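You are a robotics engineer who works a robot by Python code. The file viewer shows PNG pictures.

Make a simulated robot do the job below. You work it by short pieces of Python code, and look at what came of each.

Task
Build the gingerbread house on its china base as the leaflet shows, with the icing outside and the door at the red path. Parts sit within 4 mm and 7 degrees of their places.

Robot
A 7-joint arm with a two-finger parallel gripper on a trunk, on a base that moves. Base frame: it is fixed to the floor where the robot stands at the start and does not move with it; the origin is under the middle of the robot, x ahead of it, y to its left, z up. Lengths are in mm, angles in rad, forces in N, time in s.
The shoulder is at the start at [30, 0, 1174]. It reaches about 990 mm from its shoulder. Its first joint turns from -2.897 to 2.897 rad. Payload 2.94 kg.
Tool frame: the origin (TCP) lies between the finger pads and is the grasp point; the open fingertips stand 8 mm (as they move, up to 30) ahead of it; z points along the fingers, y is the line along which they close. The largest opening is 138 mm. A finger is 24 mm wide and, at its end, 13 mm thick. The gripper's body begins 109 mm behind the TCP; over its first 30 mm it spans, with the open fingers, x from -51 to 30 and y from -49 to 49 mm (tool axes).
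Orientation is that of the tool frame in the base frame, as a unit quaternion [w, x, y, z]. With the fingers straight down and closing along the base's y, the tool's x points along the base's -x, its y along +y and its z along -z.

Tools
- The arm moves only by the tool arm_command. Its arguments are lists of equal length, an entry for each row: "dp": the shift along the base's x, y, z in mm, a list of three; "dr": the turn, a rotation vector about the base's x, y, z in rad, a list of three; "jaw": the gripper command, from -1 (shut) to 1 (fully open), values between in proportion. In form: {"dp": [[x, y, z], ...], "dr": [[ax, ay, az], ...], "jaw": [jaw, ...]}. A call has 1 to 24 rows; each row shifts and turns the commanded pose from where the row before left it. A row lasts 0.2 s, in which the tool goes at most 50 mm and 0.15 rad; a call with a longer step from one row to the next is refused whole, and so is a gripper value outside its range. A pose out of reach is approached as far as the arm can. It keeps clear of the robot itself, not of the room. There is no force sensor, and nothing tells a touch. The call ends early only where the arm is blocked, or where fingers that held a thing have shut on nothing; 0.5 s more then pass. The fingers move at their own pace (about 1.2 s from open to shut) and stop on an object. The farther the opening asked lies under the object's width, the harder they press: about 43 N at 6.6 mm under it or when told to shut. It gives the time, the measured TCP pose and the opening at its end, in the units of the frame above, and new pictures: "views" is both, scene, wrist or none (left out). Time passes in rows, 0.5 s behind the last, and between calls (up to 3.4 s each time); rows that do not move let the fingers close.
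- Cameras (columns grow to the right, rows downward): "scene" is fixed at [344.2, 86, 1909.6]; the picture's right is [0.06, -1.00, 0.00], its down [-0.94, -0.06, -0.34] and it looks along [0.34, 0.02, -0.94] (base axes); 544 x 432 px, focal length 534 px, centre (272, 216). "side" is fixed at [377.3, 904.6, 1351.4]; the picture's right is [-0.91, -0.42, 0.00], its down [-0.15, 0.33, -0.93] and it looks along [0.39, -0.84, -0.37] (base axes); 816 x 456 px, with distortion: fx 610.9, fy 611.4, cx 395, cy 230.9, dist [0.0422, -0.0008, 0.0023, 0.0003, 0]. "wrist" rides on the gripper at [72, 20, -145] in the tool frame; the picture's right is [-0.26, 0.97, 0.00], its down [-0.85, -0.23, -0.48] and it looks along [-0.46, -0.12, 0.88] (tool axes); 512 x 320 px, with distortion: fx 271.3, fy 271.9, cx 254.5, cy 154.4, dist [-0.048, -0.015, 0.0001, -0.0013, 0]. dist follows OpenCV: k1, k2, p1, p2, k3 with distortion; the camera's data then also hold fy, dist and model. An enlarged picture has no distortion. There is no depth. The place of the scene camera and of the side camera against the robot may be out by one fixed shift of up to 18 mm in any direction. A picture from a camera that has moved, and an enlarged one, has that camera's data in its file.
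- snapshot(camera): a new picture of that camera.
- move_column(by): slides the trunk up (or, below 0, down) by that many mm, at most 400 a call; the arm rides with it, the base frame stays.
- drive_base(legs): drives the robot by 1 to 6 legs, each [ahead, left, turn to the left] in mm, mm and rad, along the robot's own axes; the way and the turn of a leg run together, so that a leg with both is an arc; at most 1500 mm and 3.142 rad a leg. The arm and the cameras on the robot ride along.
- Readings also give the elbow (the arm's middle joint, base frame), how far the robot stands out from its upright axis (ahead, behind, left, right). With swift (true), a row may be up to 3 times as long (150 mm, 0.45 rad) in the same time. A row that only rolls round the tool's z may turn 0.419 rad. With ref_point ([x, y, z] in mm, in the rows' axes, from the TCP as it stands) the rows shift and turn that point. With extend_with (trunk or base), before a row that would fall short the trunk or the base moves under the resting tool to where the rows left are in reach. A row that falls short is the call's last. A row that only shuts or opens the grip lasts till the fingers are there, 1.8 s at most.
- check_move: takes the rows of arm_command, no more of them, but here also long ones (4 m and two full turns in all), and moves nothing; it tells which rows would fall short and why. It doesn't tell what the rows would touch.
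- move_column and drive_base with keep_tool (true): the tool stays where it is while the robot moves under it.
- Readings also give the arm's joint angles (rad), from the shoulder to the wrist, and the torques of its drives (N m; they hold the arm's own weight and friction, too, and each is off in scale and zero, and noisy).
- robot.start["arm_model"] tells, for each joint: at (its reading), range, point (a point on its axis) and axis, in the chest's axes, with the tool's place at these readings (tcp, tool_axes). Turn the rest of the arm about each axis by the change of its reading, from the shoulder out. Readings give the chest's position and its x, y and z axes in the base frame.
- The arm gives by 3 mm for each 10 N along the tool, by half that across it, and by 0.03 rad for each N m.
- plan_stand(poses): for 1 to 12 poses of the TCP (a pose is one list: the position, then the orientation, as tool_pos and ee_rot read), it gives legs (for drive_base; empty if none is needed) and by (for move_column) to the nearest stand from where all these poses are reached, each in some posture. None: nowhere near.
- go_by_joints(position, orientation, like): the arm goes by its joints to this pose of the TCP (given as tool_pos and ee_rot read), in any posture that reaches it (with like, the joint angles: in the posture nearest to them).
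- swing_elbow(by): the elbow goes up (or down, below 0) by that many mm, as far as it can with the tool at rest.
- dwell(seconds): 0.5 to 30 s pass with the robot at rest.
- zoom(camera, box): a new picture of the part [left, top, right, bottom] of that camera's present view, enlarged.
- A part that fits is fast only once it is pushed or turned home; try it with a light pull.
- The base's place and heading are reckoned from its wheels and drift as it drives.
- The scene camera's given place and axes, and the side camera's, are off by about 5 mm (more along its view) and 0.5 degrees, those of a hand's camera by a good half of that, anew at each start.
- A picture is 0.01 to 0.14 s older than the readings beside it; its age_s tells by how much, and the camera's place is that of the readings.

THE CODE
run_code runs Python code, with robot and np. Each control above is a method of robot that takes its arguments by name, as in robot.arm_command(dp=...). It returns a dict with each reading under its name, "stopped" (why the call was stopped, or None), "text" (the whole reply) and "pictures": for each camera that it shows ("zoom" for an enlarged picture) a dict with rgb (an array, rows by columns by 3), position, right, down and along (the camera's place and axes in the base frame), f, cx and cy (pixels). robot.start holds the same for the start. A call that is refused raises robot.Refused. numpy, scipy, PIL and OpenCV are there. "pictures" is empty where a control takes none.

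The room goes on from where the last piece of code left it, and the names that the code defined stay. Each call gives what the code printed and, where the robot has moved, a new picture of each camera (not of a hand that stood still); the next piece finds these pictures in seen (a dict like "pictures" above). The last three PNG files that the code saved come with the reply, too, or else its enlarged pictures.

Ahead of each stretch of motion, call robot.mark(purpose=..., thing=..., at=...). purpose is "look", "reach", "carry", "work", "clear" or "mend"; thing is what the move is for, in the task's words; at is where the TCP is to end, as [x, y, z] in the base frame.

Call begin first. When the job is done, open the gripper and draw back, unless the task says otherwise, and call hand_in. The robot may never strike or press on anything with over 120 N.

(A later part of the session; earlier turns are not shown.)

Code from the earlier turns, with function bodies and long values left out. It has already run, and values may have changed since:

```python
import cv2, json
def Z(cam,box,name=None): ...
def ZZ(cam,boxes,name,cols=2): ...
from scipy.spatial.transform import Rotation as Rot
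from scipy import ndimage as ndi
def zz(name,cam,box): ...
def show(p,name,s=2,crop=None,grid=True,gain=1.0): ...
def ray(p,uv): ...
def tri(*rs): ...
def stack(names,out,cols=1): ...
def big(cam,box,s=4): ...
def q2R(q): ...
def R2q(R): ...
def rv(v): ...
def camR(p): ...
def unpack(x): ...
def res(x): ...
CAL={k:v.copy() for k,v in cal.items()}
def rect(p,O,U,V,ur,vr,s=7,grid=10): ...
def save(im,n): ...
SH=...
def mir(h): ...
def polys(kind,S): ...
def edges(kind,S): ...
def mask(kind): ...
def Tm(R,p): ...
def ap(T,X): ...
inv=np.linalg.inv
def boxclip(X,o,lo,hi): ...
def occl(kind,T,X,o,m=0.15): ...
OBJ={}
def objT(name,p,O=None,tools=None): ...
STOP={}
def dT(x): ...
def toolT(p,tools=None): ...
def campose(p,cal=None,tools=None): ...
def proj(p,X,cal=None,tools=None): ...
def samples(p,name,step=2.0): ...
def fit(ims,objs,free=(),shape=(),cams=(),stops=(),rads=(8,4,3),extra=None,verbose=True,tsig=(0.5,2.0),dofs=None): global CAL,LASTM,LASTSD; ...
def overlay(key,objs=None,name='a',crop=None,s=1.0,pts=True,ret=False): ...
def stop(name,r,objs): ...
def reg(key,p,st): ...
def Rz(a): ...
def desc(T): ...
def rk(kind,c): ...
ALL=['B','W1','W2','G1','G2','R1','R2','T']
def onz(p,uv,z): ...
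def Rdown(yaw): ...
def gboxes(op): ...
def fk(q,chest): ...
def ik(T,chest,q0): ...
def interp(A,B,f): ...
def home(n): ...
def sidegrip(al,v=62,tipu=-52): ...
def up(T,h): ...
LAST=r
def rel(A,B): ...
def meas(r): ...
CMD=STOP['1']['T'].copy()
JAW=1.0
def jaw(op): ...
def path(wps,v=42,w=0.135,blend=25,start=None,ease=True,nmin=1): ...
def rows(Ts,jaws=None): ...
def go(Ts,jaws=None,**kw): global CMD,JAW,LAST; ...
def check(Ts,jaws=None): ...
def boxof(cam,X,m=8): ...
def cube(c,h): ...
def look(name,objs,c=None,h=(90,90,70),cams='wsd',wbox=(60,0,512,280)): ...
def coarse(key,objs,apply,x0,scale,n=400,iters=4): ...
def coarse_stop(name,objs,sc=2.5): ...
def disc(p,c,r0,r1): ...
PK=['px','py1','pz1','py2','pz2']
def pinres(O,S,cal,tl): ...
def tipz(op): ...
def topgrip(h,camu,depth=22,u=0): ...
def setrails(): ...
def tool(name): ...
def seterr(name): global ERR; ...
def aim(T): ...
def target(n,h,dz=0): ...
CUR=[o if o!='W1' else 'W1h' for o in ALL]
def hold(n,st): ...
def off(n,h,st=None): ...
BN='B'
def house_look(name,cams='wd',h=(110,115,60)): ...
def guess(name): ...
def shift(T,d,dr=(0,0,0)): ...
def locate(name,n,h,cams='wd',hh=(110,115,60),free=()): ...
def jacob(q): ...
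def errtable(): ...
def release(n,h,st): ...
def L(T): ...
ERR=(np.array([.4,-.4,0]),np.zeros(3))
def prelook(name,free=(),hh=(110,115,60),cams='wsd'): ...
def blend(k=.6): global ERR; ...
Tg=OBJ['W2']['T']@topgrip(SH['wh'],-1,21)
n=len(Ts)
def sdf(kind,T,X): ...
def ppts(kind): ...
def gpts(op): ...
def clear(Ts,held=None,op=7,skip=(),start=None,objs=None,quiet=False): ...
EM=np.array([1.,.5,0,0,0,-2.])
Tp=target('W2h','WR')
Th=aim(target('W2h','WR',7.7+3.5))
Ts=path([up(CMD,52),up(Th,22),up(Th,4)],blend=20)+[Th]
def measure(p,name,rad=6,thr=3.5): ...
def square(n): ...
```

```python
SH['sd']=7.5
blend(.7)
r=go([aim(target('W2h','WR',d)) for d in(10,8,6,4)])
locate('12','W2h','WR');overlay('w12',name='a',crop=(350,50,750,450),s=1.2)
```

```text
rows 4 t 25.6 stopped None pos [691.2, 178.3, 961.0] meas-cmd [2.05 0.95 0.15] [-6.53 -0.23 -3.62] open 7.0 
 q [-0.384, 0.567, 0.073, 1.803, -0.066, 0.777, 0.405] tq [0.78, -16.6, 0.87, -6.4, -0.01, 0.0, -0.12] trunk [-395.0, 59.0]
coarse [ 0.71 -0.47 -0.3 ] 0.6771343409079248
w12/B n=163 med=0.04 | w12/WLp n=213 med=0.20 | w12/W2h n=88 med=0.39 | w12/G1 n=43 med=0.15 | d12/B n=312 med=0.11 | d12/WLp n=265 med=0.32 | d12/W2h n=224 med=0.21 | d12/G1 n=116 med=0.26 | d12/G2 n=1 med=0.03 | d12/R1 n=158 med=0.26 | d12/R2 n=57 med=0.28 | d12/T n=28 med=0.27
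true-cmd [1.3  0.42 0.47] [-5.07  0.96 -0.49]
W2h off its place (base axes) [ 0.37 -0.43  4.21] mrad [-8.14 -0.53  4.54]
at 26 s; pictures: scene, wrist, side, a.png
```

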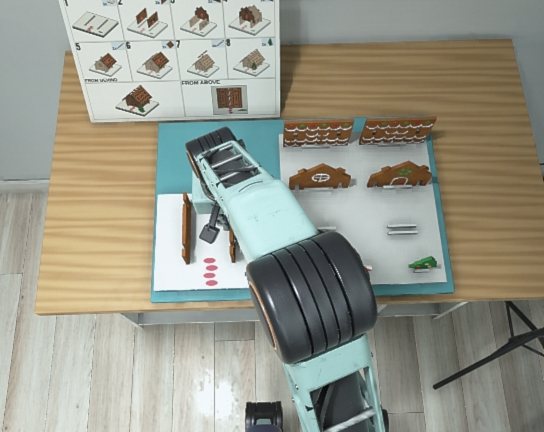

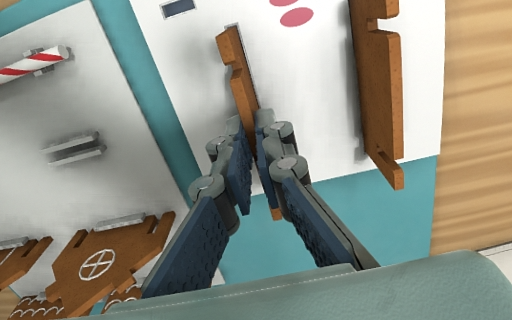

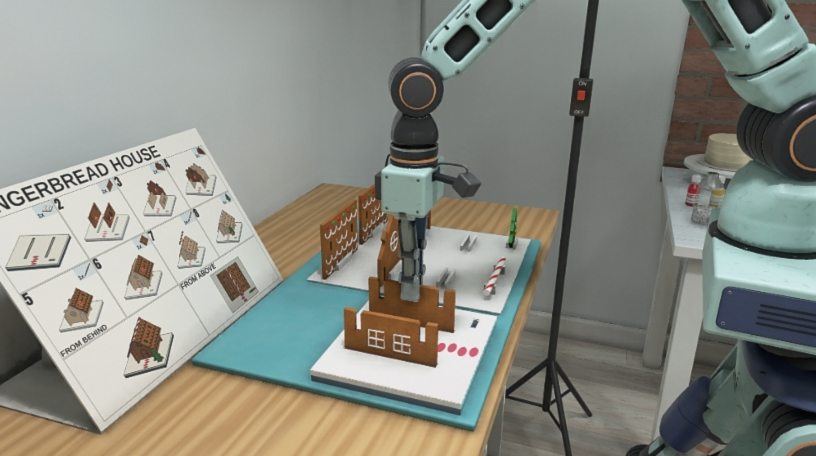

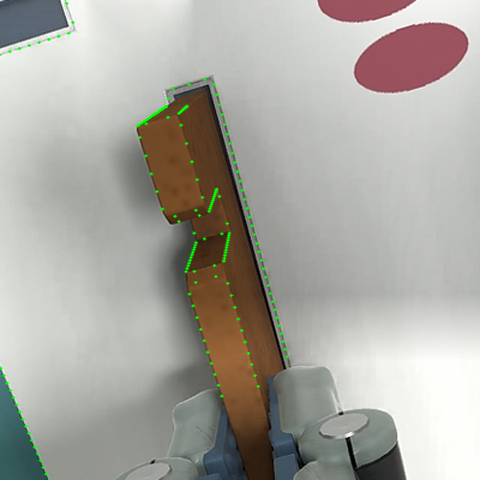

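```python
blend(.6)
r=go([aim(target('W2h','WR',d)) for d in(1.8,-.4)])
T1=CMD.copy()
robot.mark(purpose='clear',thing='second side wall',at=L(up(T1,42)))
r=go([T1,up(T1,14),up(T1,42)],jaw(28))
release('W2h','WR','12');blend(0)
Tg=OBJ['G1']['T']@topgrip(SH['ga'],-1,26)
Ts=path([up(CMD,30),aim(up(Tg,54)),aim(up(Tg,33))],blend=14);check(Ts);clear(Ts,op=28)
robot.mark(purpose='reach',thing='back gable with the round window',at=L(Tg))
r=go(Ts)
prelook('13',['WLp','WRp']);off('WLp','WL');off('WRp','WR')
overlay('w13',name='a',s=.6);overlay('s13',name='b',s=.7)
```

```text
rows 2 t 26.3 stopped None pos [690.8, 177.5, 957.3] meas-cmd [1.84 0.37 0.88] [-2.58 -1.4  -1.69] open 7.0 
 q [-0.379, 0.572, 0.077, 1.808, -0.061, 0.763, 0.4] tq [-0.02, -15.68, 1.37, -6.68, 0.07, -0.1, -0.23] trunk [-395.0, 59.0]
rows 3 t 27.6 stopped None pos [691.1, 177.8, 999.8] meas-cmd [2.14 0.67 1.38] [-2.58 -1.4  -1.69] open 28.0 
 q [-0.372, 0.499, 0.082, 1.784, -0.052, 0.86, 0.391] tq [0.36, -15.63, 1.22, -6.89, 0.01, 0.13, -0.12] trunk [-395.0, 59.0]
14 every row is in reach
[689, 177, 1021] g27WRp
[698, 163, 1030] g44WRp
[707, 150, 1031] g51WRp
[716, 136, 1033] g53WRp
[726, 122, 1034] g56WRp
[735, 108, 1036] g63WRp
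[744, 94, 1038] g73G1
[753, 80, 1039] g62G1
[763, 66, 1041] g51G1
[772, 52, 1042] g45G1
[781, 38, 1044] g37G1
[790, 24, 1045] g28G1
[799, 10, 1044] g26G1
[800, 9, 1026] g12G1
rows 14 t 30.9 stopped None pos [803.7, 9.7, 1027.9] meas-cmd [3.25 1.01 2.05] [ 1.19 -3.04 -3.43] open 28.0 
 q [-0.267, 0.637, -0.291, 1.484, 0.199, 1.047, 1.419] tq [-0.09, -18.1, -1.15, -7.09, -0.07, -0.09, -0.2] trunk [-395.0, 59.0]
coarse [ 0.36 -1.42  0.8 ] 0.5802315479870195
w13/B n=33 med=0.04 | w13/G1 n=161 med=0.12 | w13/G2 n=41 med=0.08 | w13/R1 n=205 med=0.11 | w13/R2 n=112 med=0.22 | s13/B n=403 med=0.08 | s13/WLp n=241 med=0.24 | s13/WRp n=211 med=0.18 | d13/B n=315 med=0.10 | d13/WLp n=268 med=0.32 | d13/WRp n=261 med=0.27 | d13/G1 n=198 med=0.23 | d13/G2 n=85 med=0.15 | d13/R1 n=161 med=0.27 | d13/R2 n=57 med=0.16 | d13/T n=26 med=0.33
true-cmd [1.96 1.13 1.2 ] [ 1.64 -2.34 -3.25]
WLp off its place (base axes) [-0.52 -0.35  0.13] mrad [-2.09 -0.56  4.44]
WRp off its place (base axes) [ 0.16  0.32 -0.  ] mrad [-2.79 -0.5   2.86]
at 31 s; pictures: scene, wrist, side, a.png, b.png
```

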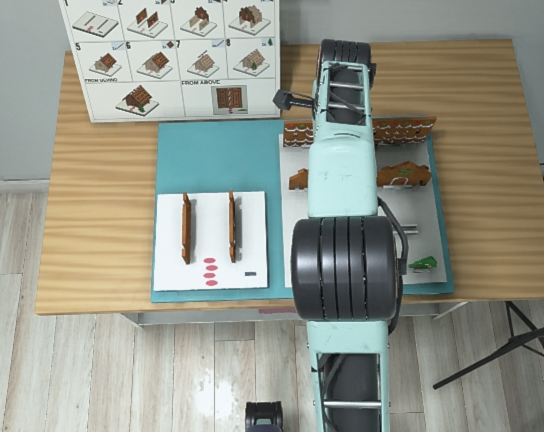

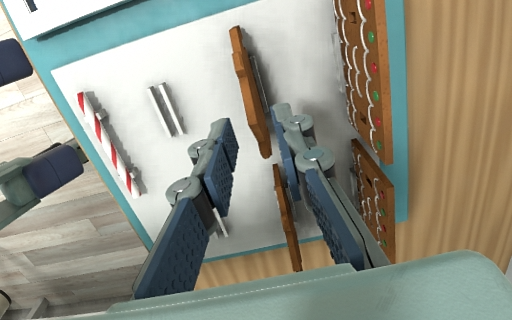

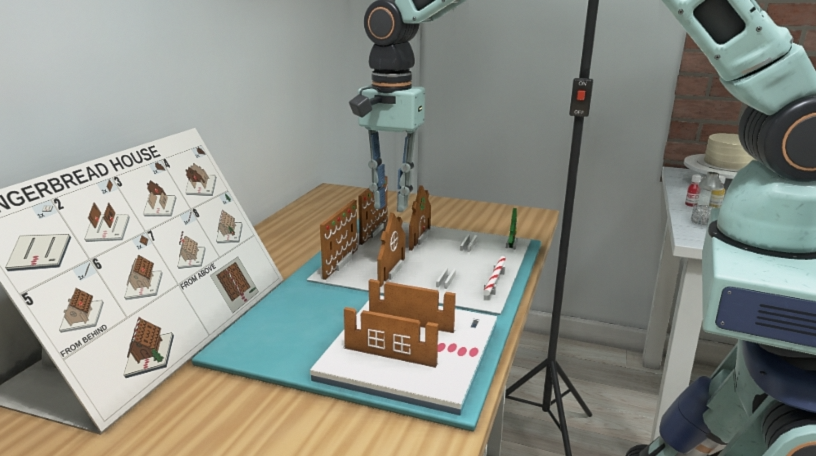

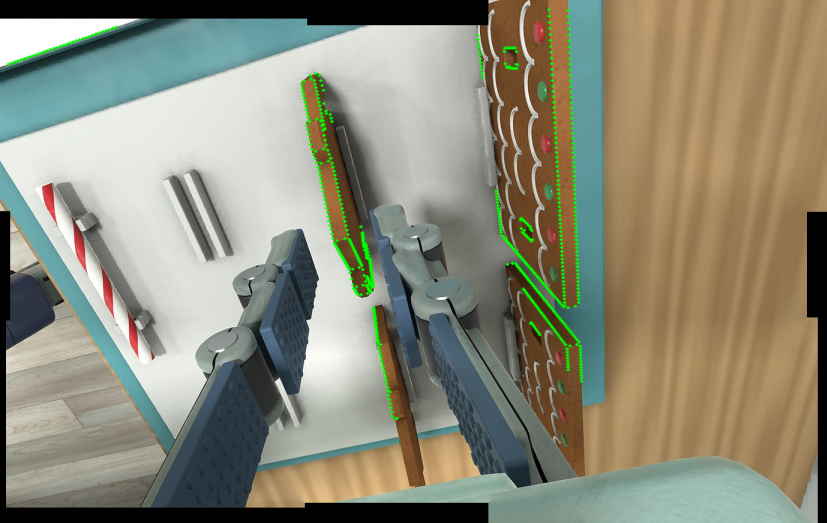

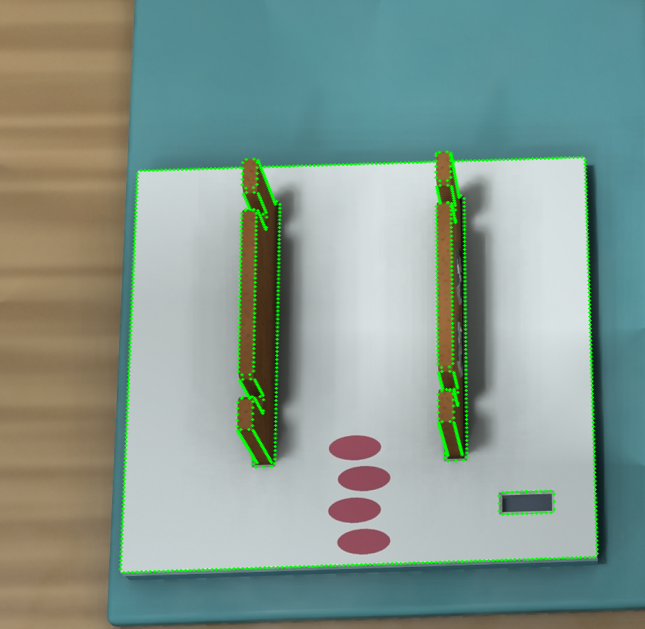

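```python
def grasp(n,Tg,st,back=None,op=1,dofs=(0,2,3,4)):
    pre=Tg@dT([0,0,-20,0,0,0])
    Ts=path([aim(pre),aim(Tg)],v=16,blend=6);k=len(Ts)
    go(Ts+[Ts[-1]],[JAW]*k+[jaw(op)])
    look(st,CUR,c=ap(OBJ[n]['T'],[0,50,0]),h=(40,80,65),cams='wd');coarse_stop(st,CUR,1.5)
    fit(['w'+st],CUR,stops=[st],rads=(6,3));hold(n,st);fit(['w'+st,'d'+st],CUR,free=[n+'h'],stops=[st],rads=(6,3));seterr(st)
    print(OBJ[n+'h']['T'].round(3).tolist());overlay('w'+st,name='a',s=.6)
blend(.6)
grasp('G1',Tg,'14')
blend(0)
Tp=target('G1h','GB');Th=aim(target('G1h','GB',59.7+4))
A=CMD.copy();dp,dr=rel(A,Th);res=Rot.from_matrix(Th[:3,:3]@(Rz(np.pi)@A[:3,:3]).T).as_rotvec()
Ts=[up(A,26)]
for i in range(1,23):
    f=i/22;g=f*f*(3-2*f)*.6+.4*f
    p=A[:3,3]+dp*g;p[2]=np.interp(i,[0,1,2,4,7,10,19,21,22],[A[2,3]+26,A[2,3]+42,A[2,3]+54,A[2,3]+70,A[2,3]+85,Th[2,3]+15,Th[2,3]+15,Th[2,3]+10,Th[2,3]+5])
    Ts.append(Tm(rv(res*f)@Rz(np.pi*f)@A[:3,:3],p))
Ts.append(Th);check(Ts);clear(Ts,'G1h')
```

```text
rows 5 t 32.6 stopped None pos [799.8, 8.4, 991.8] meas-cmd [-0.08  0.09 -0.34] [-0.52 -7.4  -4.17] open 6.8 
 q [-0.264, 0.675, -0.281, 1.525, 0.211, 0.965, 1.407] tq [0.49, -18.11, -0.68, -7.15, 0.01, 0.05, -0.13] trunk [-395.0, 59.0]
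coarse [-0.68  1.07  0.9 ] 0.8301486528104328
w14/G1 n=77 med=1.60 | w14/R1 n=207 med=0.20 | w14/R2 n=120 med=0.32
w14/B n=17 med=0.10 | w14/G1h n=80 med=0.19 | w14/R1 n=217 med=0.14 | w14/R2 n=118 med=0.28 | d14/B n=18 med=0.09 | d14/WLp n=7 med=0.27 | d14/WRp n=220 med=0.30 | d14/G1h n=200 med=0.19 | d14/G2 n=235 med=0.22 | d14/R1 n=124 med=0.13 | d14/R2 n=183 med=0.35
true-cmd [-0.1   0.92  0.58] [ 2.7  -4.38 -1.09]
[[-1.0, -0.0, 0.002, -0.153], [-0.002, -0.014, -1.0, 1.156], [0.0, -1.0, 0.014, 114.392], [0.0, 0.0, 0.0, 1.0]]
24 every row is in reach
[800, 8, 1018] g75R1 p39.2G2 low26
[798, 13, 1034] g83R1 p40.4G2 low42
[796, 19, 1046] g86R1 p46.3G2 low54
[794, 27, 1054] g91R1 p56.2G2 low62
[791, 35, 1062] g96R1 p61.9B low70
[788, 45, 1067] g101R1 p62.1R1 low75
[785, 56, 1072] g106R1 p58.7R1 low79
[781, 67, 1077] g111R1 p56.4R1 low84
[777, 79, 1079] g117R1 p55.5R1 low87
[774, 91, 1082] g123R1 p55.4R1 low89
[769, 104, 1084] g120WRp p56.5R1 low91
[765, 117, 1084] g115WRp p62.5WRp low91
[761, 130, 1084] g110WRp p50.1WRp low91
[757, 142, 1084] g107WRp p37.0WRp low91
[753, 155, 1084] g105WRp p25.5WRp low91
[750, 167, 1084] g105WRp p19.3WRp low91
[746, 178, 1084] g105WRp p18.9WRp low91
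[743, 189, 1084] g105WRp p18.8WRp low91
[740, 198, 1084] g105WRp p18.8WRp low91
[737, 207, 1084] g105WRp p18.8WRp low91
[734, 215, 1081] g103WRp p16.3WRp low89
[732, 221, 1079] g102WRp p13.9WRp low86
[731, 225, 1074] g99WRp p9.1WRp low82
[731, 225, 1069] g94WRp p4.3WRp low77
at 33 s; pictures: scene, wrist, side, a.png
```

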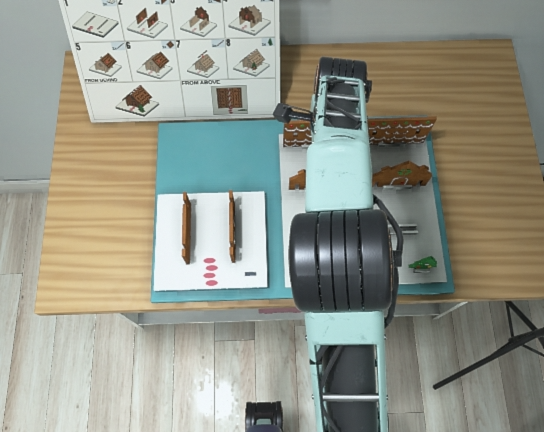

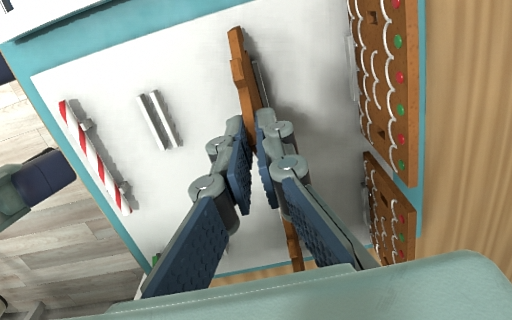

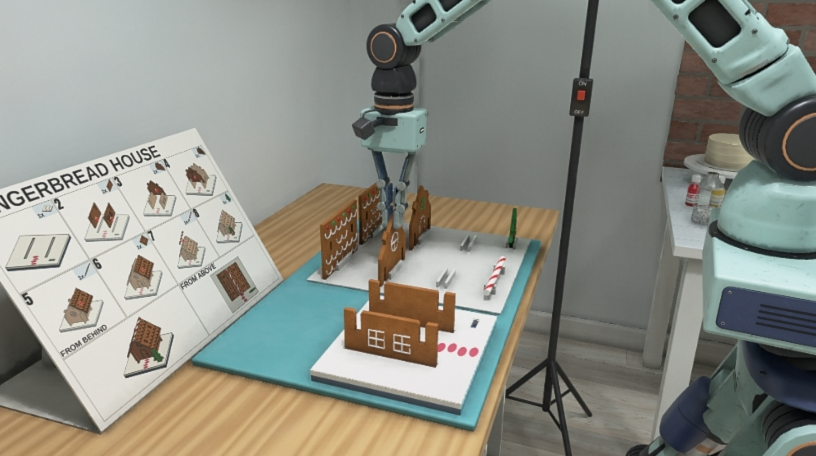

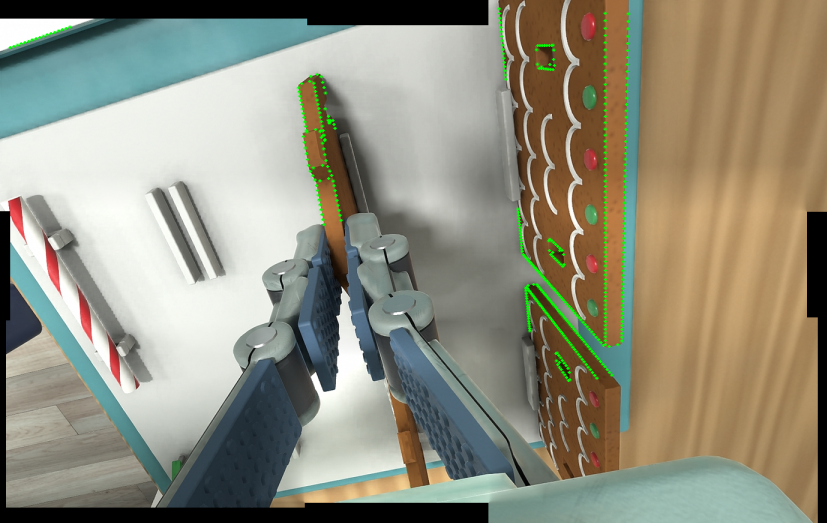

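```python
robot.mark(purpose='carry',thing='back gable with the round window',at=L(Tp))
r=go(Ts)
square('G1h')
locate('15','G1h','GB',hh=(110,115,100));print(OBJ['G1h']['T'].round(3).tolist())
overlay('w15',name='a',crop=(300,0,900,500),s=1.5);overlay('d15',name='b',s=.7)
```

```text
rows 24 t 38.0 stopped None pos [732.0, 226.1, 1068.7] meas-cmd [ 1.01  0.61 -0.29] [ 6.31  1.49 -6.22] open 6.8 
 q [-0.209, 0.572, 0.403, 1.485, -0.237, 1.119, -1.0] tq [0.24, -16.58, 2.77, -8.1, -0.08, -0.03, -0.12] trunk [-395.0, 59.0]
coarse [-0.56  1.46 -0.84] 0.43778651012916253
w15/B n=192 med=0.04 | w15/WLp n=132 med=0.20 | w15/WRp n=151 med=0.08 | w15/G1h n=96 med=0.23 | d15/B n=310 med=0.08 | d15/WLp n=252 med=0.33 | d15/WRp n=222 med=0.31 | d15/G1h n=257 med=0.17 | d15/G2 n=253 med=0.16 | d15/R1 n=258 med=0.24 | d15/R2 n=1 med=0.29 | d15/T n=75 med=0.24
true-cmd [-0.64  0.84  0.63] [ 4.76  1.91 -2.73]
G1h off its place (base axes) [-1.44  1.21 64.46] mrad [ 7.62 -3.29  0.43]
[[-1.0, 0.003, 0.001, -0.327], [-0.001, -0.009, -1.0, 0.827], [-0.003, -1.0, 0.009, 114.275], [0.0, 0.0, 0.0, 1.0]]
at 38 s; pictures: scene, wrist, side, a.png, b.png
```

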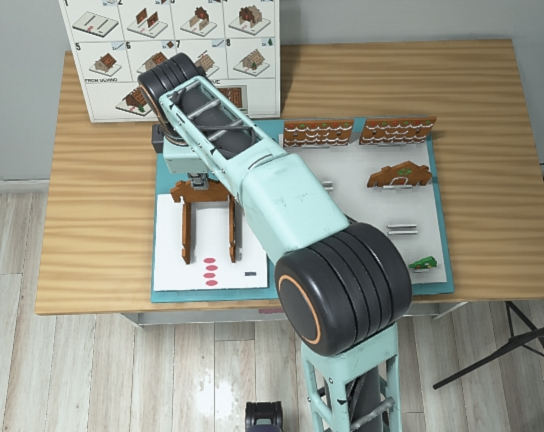

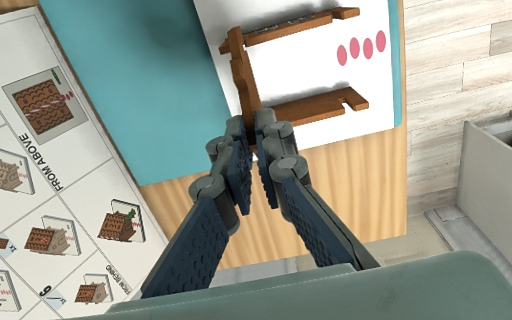

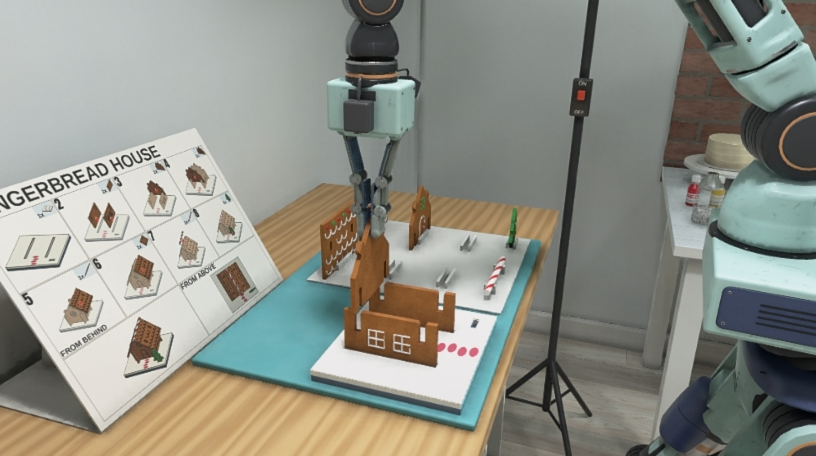

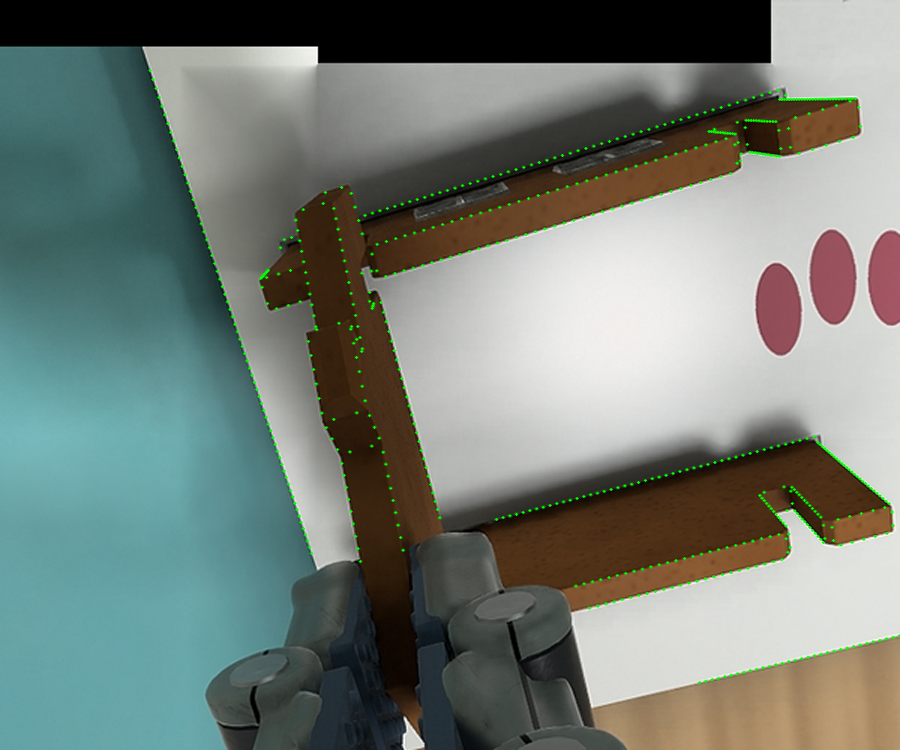

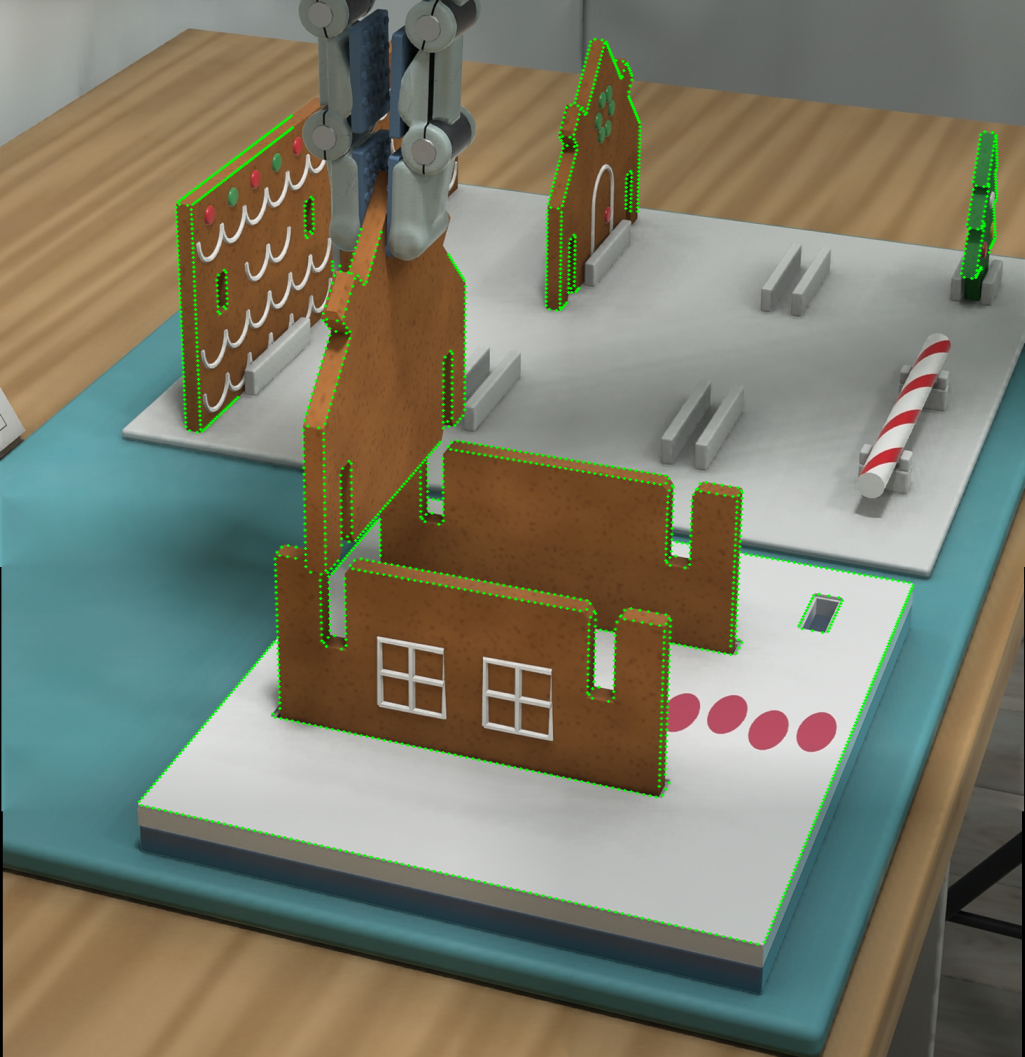

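```python
ADJ={}
def target(n,h,dz=0,d=None):
    T=OBJ[BN]['T']@home(h)
    if h in ADJ: T=shift(T,*ADJ[h])
    T=up(T,dz)
    if d is not None: T=T@dT(list(d)+[0,0,0])
    return T@inv(OBJ[n]['T'])
ADJ['GB']=([-.2,.3,0],[0,0,4]);blend(.65)
r=go([aim(target('G1h','GB',d)) for d in(62,55,44,36,33)])
locate('16','G1h','GB',hh=(110,115,90),cams='wsd',free=['WLp','WRp']);off('WLp','WL');off('WRp','WR');overlay('s16',name='a',s=.7)
```

```text
rows 5 t 39.5 stopped None pos [734.1, 227.3, 1038.7] meas-cmd [2.07 1.6  0.94] [ 2.69 -3.65 -8.23] open 6.8 
 q [-0.223, 0.613, 0.387, 1.511, -0.262, 1.058, -0.981] tq [0.97, -17.94, 2.93, -7.32, 0.01, 0.08, -0.17] trunk [-395.0, 59.0]
coarse [-0.    2.03  0.09] 0.5693945169921929
w16/B n=175 med=0.05 | w16/WLp n=124 med=0.23 | w16/WRp n=168 med=0.09 | w16/G1h n=99 med=0.24 | s16/B n=207 med=0.09 | s16/WLp n=184 med=0.16 | s16/WRp n=15 med=0.11 | s16/G1h n=73 med=0.24 | d16/B n=290 med=0.12 | d16/WLp n=228 med=0.28 | d16/WRp n=190 med=0.27 | d16/G1h n=196 med=0.19 | d16/G2 n=228 med=0.21 | d16/R1 n=209 med=0.25 | d16/T n=76 med=0.29
true-cmd [-0.01  1.29  0.81] [ 1.91 -1.9  -6.34]
G1h off its place (base axes) [ 0.33  0.62 33.2 ] mrad [-2.63 -3.42  0.33]
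WLp off its place (base axes) [-0.06 -0.47  0.13] mrad [-3.76 -1.36  3.63]
WRp off its place (base axes) [0.19 0.31 0.08] mrad [-2.51 -1.02  3.6 ]
at 39 s; pictures: scene, wrist, side, a.png
```

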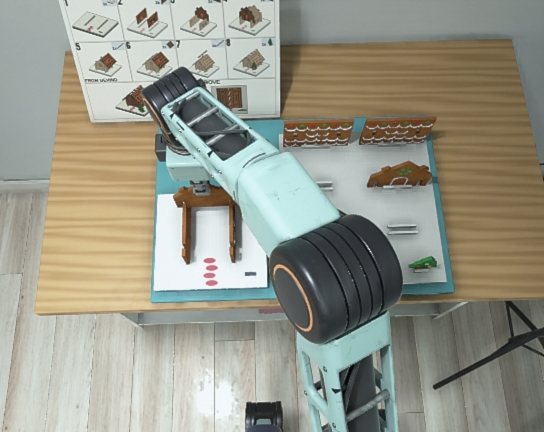

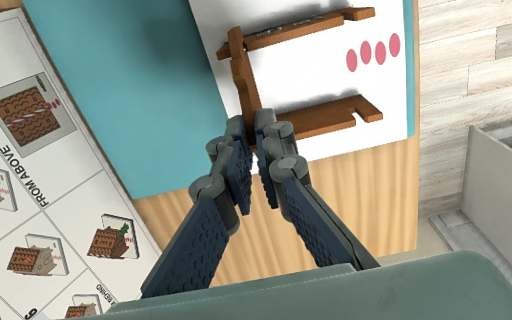

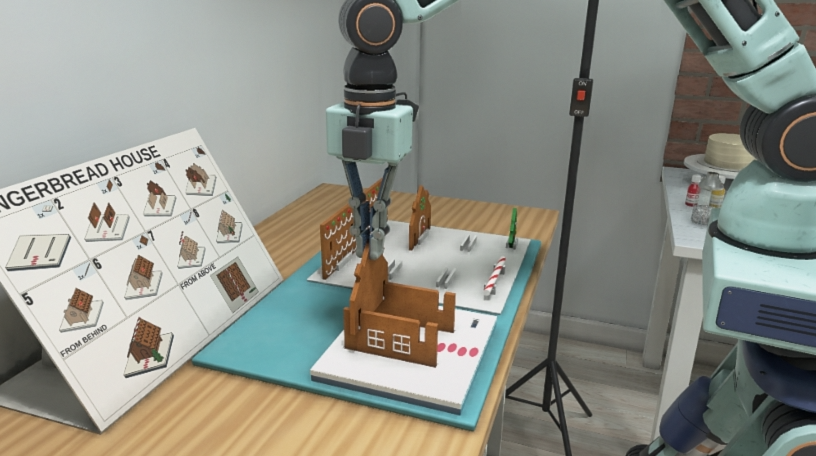

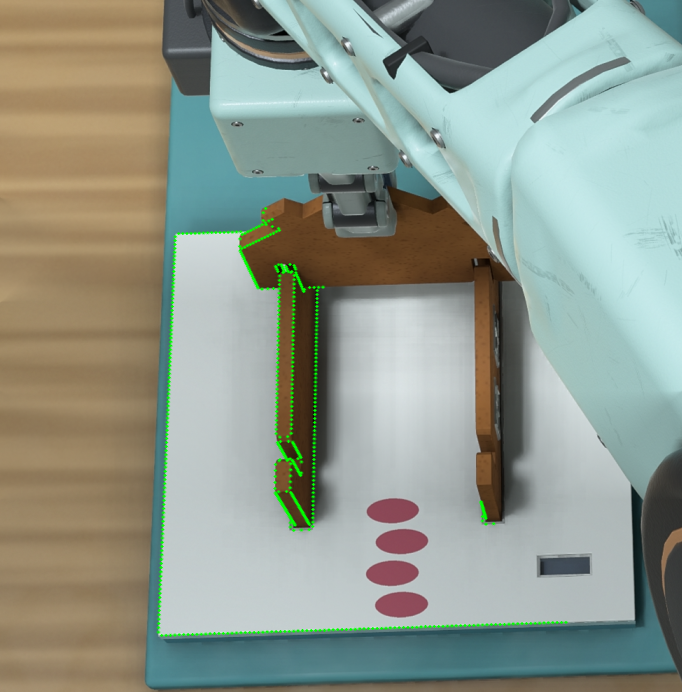

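```python
ADJ['GB']=([0,.2,0],[0,0,2]);blend(.75)
r=go([aim(target('G1h','GB',d)) for d in(30.5,27.5,23.5)])
dp,dr=locate('17','G1h','GB',hh=(110,115,90))
if dp[2]<25.5:
    blend(.75);r=go([aim(target('G1h','GB',d)) for d in(17,8,2,-.3)])
    locate('18','G1h','GB',hh=(110,115,80),free=['WLp','WRp']);off('WLp','WL');off('WRp','WR');overlay('d18',name='a',s=.6,objs=[])
```

```text
rows 3 t 40.5 stopped None pos [732.8, 226.6, 1027.9] meas-cmd [ 0.89  1.41 -0.37] [ 2.73 -6.68 -8.8 ] open 6.8 
 q [-0.223, 0.623, 0.384, 1.524, -0.267, 1.035, -0.979] tq [0.93, -17.73, 2.88, -7.67, 0.06, 0.03, -0.16] trunk [-395.0, 59.0]
coarse [ 0.25  0.9  -0.41] 0.4822535045462541
w17/B n=177 med=0.06 | w17/WLp n=116 med=0.26 | w17/WRp n=177 med=0.13 | w17/G1h n=90 med=0.19 | d17/B n=290 med=0.12 | d17/WLp n=227 med=0.26 | d17/WRp n=187 med=0.31 | d17/G1h n=163 med=0.17 | d17/G2 n=230 med=0.23 | d17/R1 n=209 med=0.26 | d17/T n=76 med=0.30
true-cmd [-0.07  1.16  0.13] [-1.39 -4.99 -6.57]
G1h off its place (base axes) [ 0.06 -0.05 23.12] mrad [-2.68 -3.17  1.23]
rows 4 t 41.5 stopped None pos [732.9, 226.8, 1005.5] meas-cmd [0.96 1.47 0.61] [ 5.8   2.73 -8.42] open 6.8 
 q [-0.22, 0.656, 0.38, 1.539, -0.269, 0.991, -0.979] tq [0.38, -17.35, 2.81, -7.14, -0.02, -0.04, -0.13] trunk [-395.0, 59.0]
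coarse [ 0.63  1.19 -0.7 ] 0.7629201745733927
w18/B n=174 med=0.05 | w18/WLp n=117 med=0.22 | w18/WRp n=181 med=0.10 | w18/G1h n=79 med=0.20 | d18/B n=291 med=0.14 | d18/WLp n=221 med=0.23 | d18/WRp n=183 med=0.26 | d18/G1h n=149 med=0.19 | d18/G2 n=170 med=0.16 | d18/R1 n=207 med=0.27 | d18/T n=74 med=0.26
true-cmd [-0.18  0.81  1.29] [ 4.51  2.37 -6.53]
G1h off its place (base axes) [-0.99  0.88  0.9 ] mrad [7.46 5.07 0.94]
WLp off its place (base axes) [-0.34 -0.26  0.14] mrad [-3.19 -1.11  5.9 ]
WRp off its place (base axes) [-0.36  0.43  0.15] mrad [-1.85 -1.55  3.23]
at 42 s; pictures: scene, wrist, side, a.png
```

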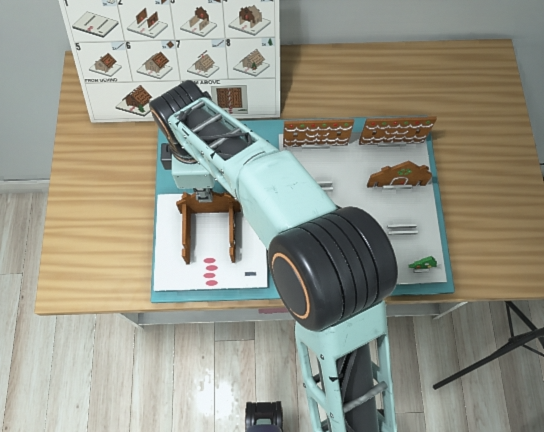

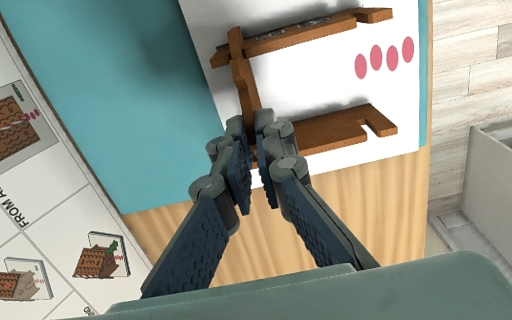

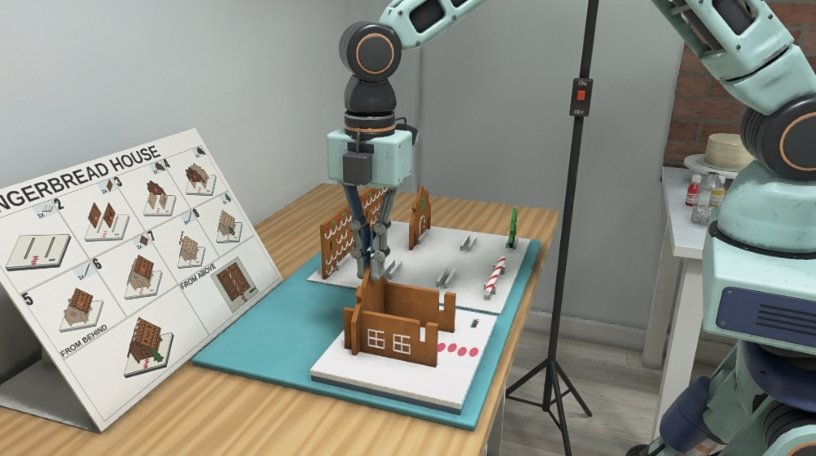

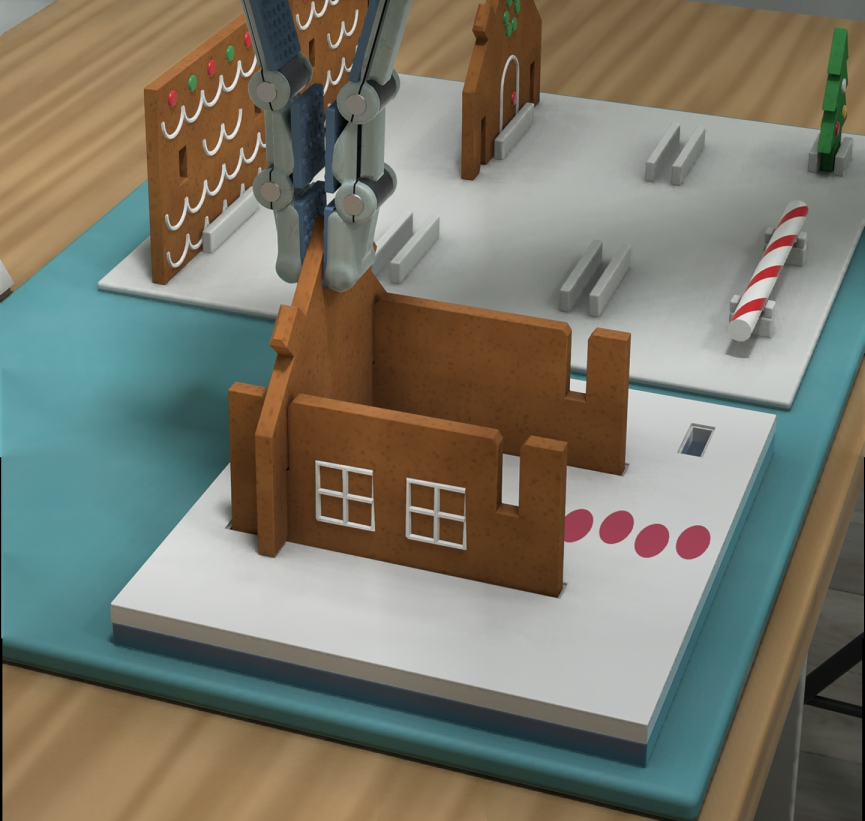

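```python
T1=shift(CMD,[0.6,-0.4,-1.1])
robot.mark(purpose='clear',thing='back gable with the round window',at=L(up(T1,40)))
r=go([T1,T1,up(T1,14),up(T1,40)],[JAW]+[jaw(28)]*3)
release('G1h','GB','18');EM=np.array([.4,.8,.5,0,0,-3.]);blend(0)
Tg=OBJ['G2']['T']@topgrip(SH['ga'],1,22)
Ts=path([up(CMD,8),aim(up(Tg,50)),aim(up(Tg,29))],blend=12);check(Ts);clear(Ts,op=28)
robot.mark(purpose='reach',thing='front gable with the door',at=L(Tg))
r=go(Ts)
PL=['WLp','WRp','GBp']
prelook('19',PL,hh=(110,115,75));[off(n,n[:-1]) for n in PL]
overlay('s19',name='b',s=.7)
```

```text
rows 4 t 43.2 stopped None pos [733.0, 226.3, 1042.7] meas-cmd [ 0.42  1.32 -1.09] [ 5.8   2.73 -8.42] open 27.8 
 q [-0.213, 0.611, 0.394, 1.504, -0.25, 1.072, -0.993] tq [0.16, -16.89, 2.83, -7.93, 0.06, 0.16, -0.18] trunk [-395.0, 59.0]
11 every row is in reach
[736, 208, 1052] g17GBp
[745, 168, 1051] g29GBp
[754, 128, 1050] g47GBp
[762, 88, 1050] g75GBp
[771, 48, 1049] g105R1
[780, 8, 1049] g100R1
[789, -32, 1048] g91G2
[797, -72, 1047] g65G2
[806, -112, 1047] g46G2
[815, -152, 1043] g26G2
[815, -154, 1025] g12G2
rows 11 t 45.9 stopped None pos [814.8, -153.8, 1025.4] meas-cmd [-0.51  0.59  0.13] [ 4.04  2.52 -4.55] open 27.8 
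 q [0.41, 0.709, 0.307, 1.365, -0.218, 1.103, -1.728] tq [0.06, -18.72, 2.41, -7.5, -0.07, 0.03, -0.12] trunk [-395.0, 59.0]
coarse [-1.88  0.52  0.04] 0.8287099394515015
w19/G2 n=161 med=0.23 | w19/R2 n=138 med=0.17 | w19/T n=96 med=0.41 | s19/B n=370 med=0.08 | s19/WLp n=184 med=0.14 | s19/WRp n=174 med=0.13 | s19/GBp n=215 med=0.31 | d19/B n=291 med=0.14 | d19/WLp n=227 med=0.29 | d19/WRp n=182 med=0.25 | d19/GBp n=186 med=0.27 | d19/G2 n=152 med=0.16 | d19/R1 n=277 med=0.24 | d19/R2 n=124 med=0.35 | d19/T n=72 med=0.30
true-cmd [-1.12  2.08  0.04] [ 2.66  1.92 -2.65]
WLp off its place (base axes) [-0.36 -0.29  0.14] mrad [-3.74 -0.4   6.31]
WRp off its place (base axes) [-0.38  0.35  0.09] mrad [-2.2  -0.82  2.49]
GBp off its place (base axes) [-0.94 -0.09  0.45] mrad [ 0.42  0.45 -0.43]
at 46 s; pictures: scene, wrist, side, b.png
```

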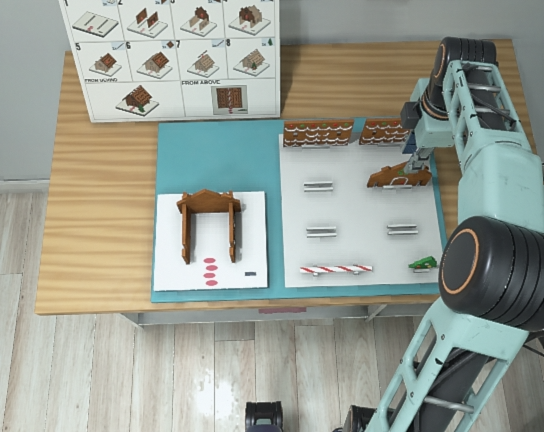

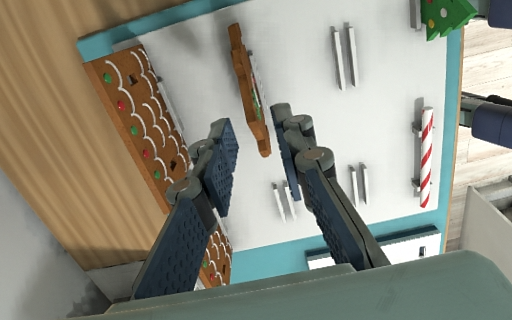

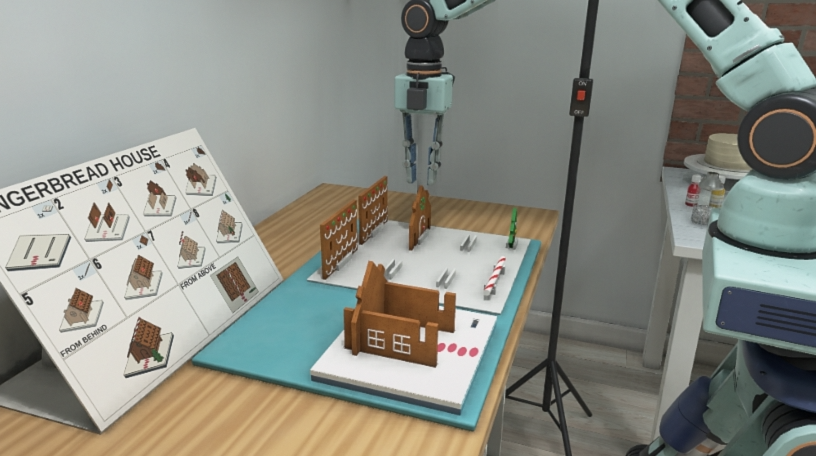

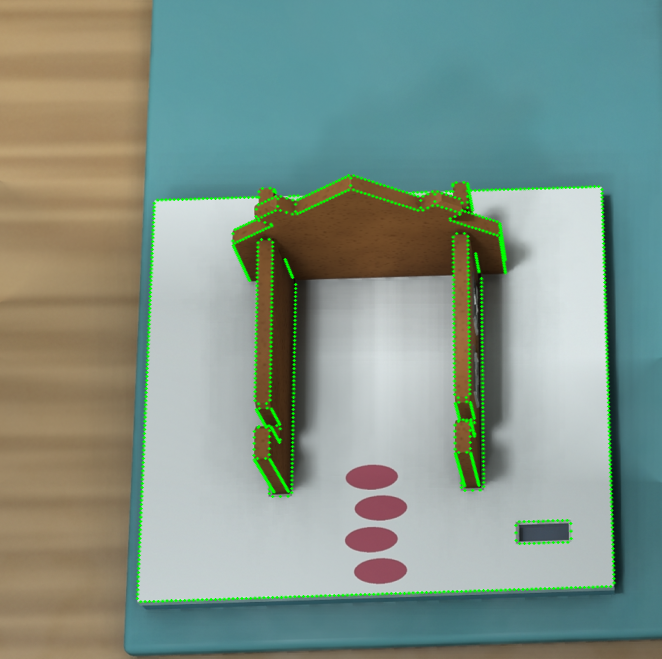

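```python
blend(.6)
grasp('G2',Tg,'20')
EM=np.array([.1,.8,.5,2,0,-3.]);blend(0);ADJ['GF']=([-.6,0,0],[0,0,0])
Tp=target('G2h','GF');Th=aim(target('G2h','GF',59.7+4))
Ts=path([up(CMD,65),up(Th,24),up(Th,4)],blend=22)+[Th];check(Ts);clear(Ts,'G2h')
```

```text
rows 3 t 47.3 stopped None pos [817.5, -152.3, 996.6] meas-cmd [1.27 2.85 0.05] [ 5.64  3.67 -4.34] open 6.8 
 q [0.403, 0.75, 0.298, 1.382, -0.23, 1.045, -1.719] tq [0.5, -19.07, 2.93, -7.35, 0.0, 0.01, -0.16] trunk [-395.0, 59.0]
coarse [-0.59  0.73  1.2 ] 0.973964329792809
w20/G2 n=77 med=0.64 | w20/R2 n=165 med=0.18 | w20/T n=82 med=0.39
w20/G2h n=77 med=0.28 | w20/R2 n=163 med=0.12 | w20/T n=82 med=0.45 | d20/GBp n=12 med=1.30 | d20/G2h n=187 med=0.17 | d20/R2 n=104 med=0.12 | d20/T n=12 med=0.22
true-cmd [ 0.14  3.02 -0.7 ] [ 2.98  3.96 -3.15]
[[1.0, -0.001, 0.0, 1.665], [-0.0, -0.008, 1.0, 0.746], [-0.001, -1.0, -0.008, 117.693], [0.0, 0.0, 0.0, 1.0]]
14 every row is in reach
[816, -155, 1019] g74R2 p92.4R2 low23
[813, -149, 1057] g83R2 p93.0R2 low62
[797, -114, 1065] g99R2 p98.1R2 low69
[780, -77, 1069] g114R2 p111.5R2 low73
[763, -41, 1072] g128R1 p117.9B low76
[746, -5, 1075] g142R1 p90.8B low79
[729, 32, 1079] g155R1 p73.9B low83
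[712, 68, 1082] g130GBp p49.8WRp low86
[695, 105, 1085] g107GBp p19.6WRp low90
[678, 141, 1089] g100GBp p17.7WRp low93
[661, 178, 1092] g95GBp p21.1WRp low96
[645, 214, 1090] g87GBp p21.9WLp low95
[642, 219, 1076] g82GBp p7.6WLp low80
[642, 219, 1072] g80GBp p4.0WLp low76
at 47 s; pictures: scene, wrist, side, a.png
```

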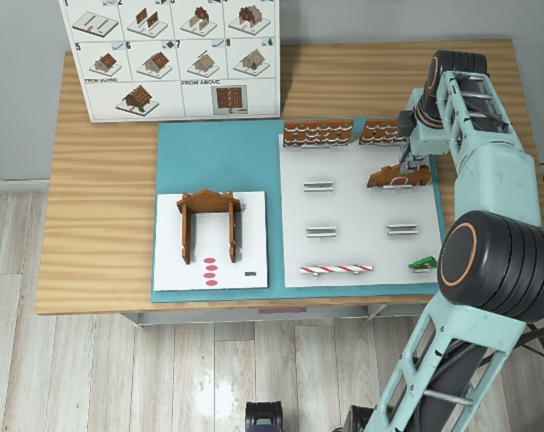

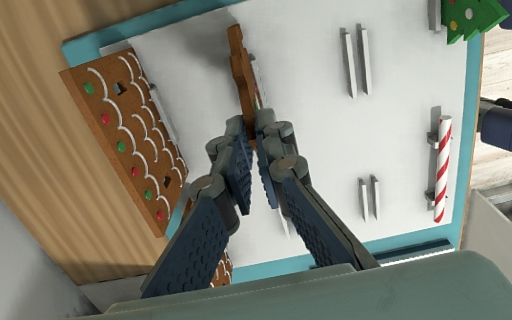

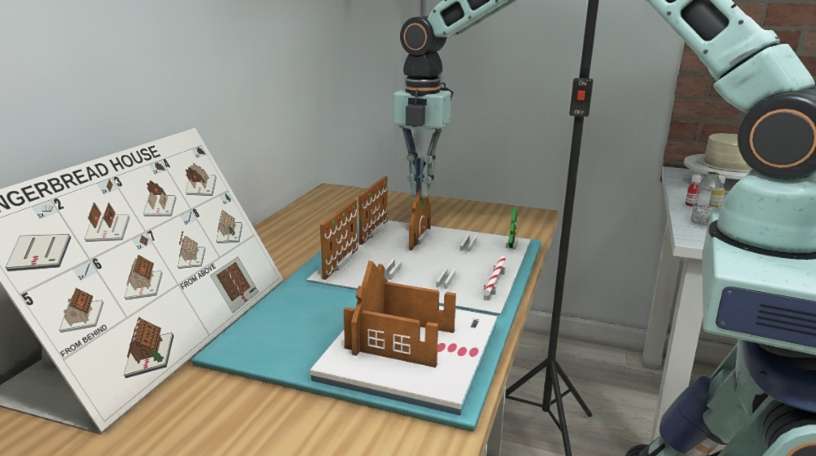

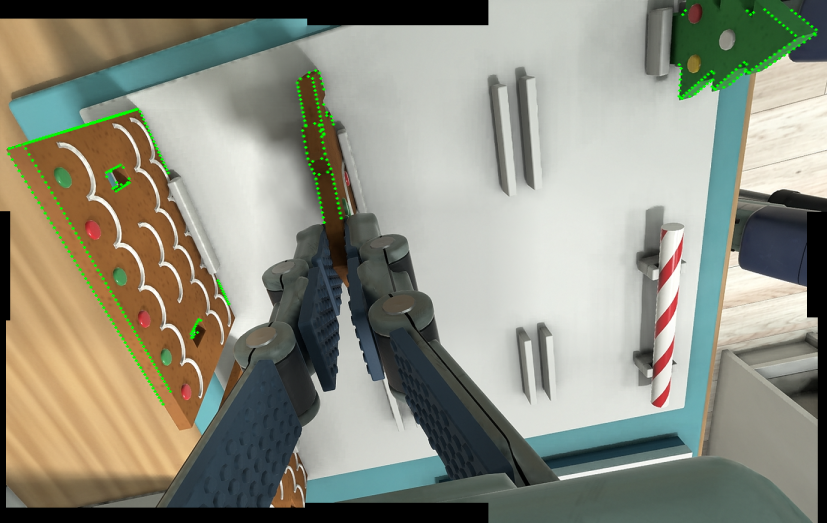

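```python
robot.mark(purpose='carry',thing='front gable with the door',at=L(Tp))
Ts=path([up(CMD,75),up(Th,24),up(Th,4)],blend=22)+[Th]
r=go(Ts)
locate('21','G2h','GF',hh=(110,115,100));print(OBJ['G2h']['T'].round(3).tolist())
overlay('w21',name='a',crop=(100,0,800,500),s=1.2);overlay('d21',name='b',s=.6)
```

```text
rows 14 t 50.5 stopped None pos [643.7, 220.5, 1071.4] meas-cmd [ 1.61  1.38 -0.39] [ 2.27  3.47 -6.52] open 6.8 
 q [-0.166, 0.377, 0.487, 1.792, -0.204, 1.018, -0.922] tq [-0.06, -13.09, 2.43, -7.66, -0.04, -0.06, -0.12] trunk [-395.0, 59.0]
coarse [1.29 0.81 0.1 ] 0.8219581526025743
w21/B n=142 med=0.07 | w21/WLp n=20 med=0.31 | w21/WRp n=103 med=0.19 | w21/GBp n=193 med=0.31 | w21/G2h n=98 med=0.19 | d21/B n=291 med=0.08 | d21/WLp n=215 med=0.32 | d21/WRp n=134 med=0.16 | d21/GBp n=187 med=0.24 | d21/G2h n=246 med=0.17 | d21/R1 n=336 med=0.20 | d21/R2 n=314 med=0.16 | d21/T n=75 med=0.26
true-cmd [ 0.68 -0.09 -0.35] [ 1.02  4.48 -3.8 ]
G2h off its place (base axes) [-0.52 -1.02 62.96] mrad [ 0.51  3.07 -0.87]
[[1.0, 0.0, -0.0, 1.677], [0.0, -0.006, 1.0, 0.629], [0.0, -1.0, -0.006, 117.585], [0.0, 0.0, 0.0, 1.0]]
at 51 s; pictures: scene, wrist, side, a.png, b.png
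```

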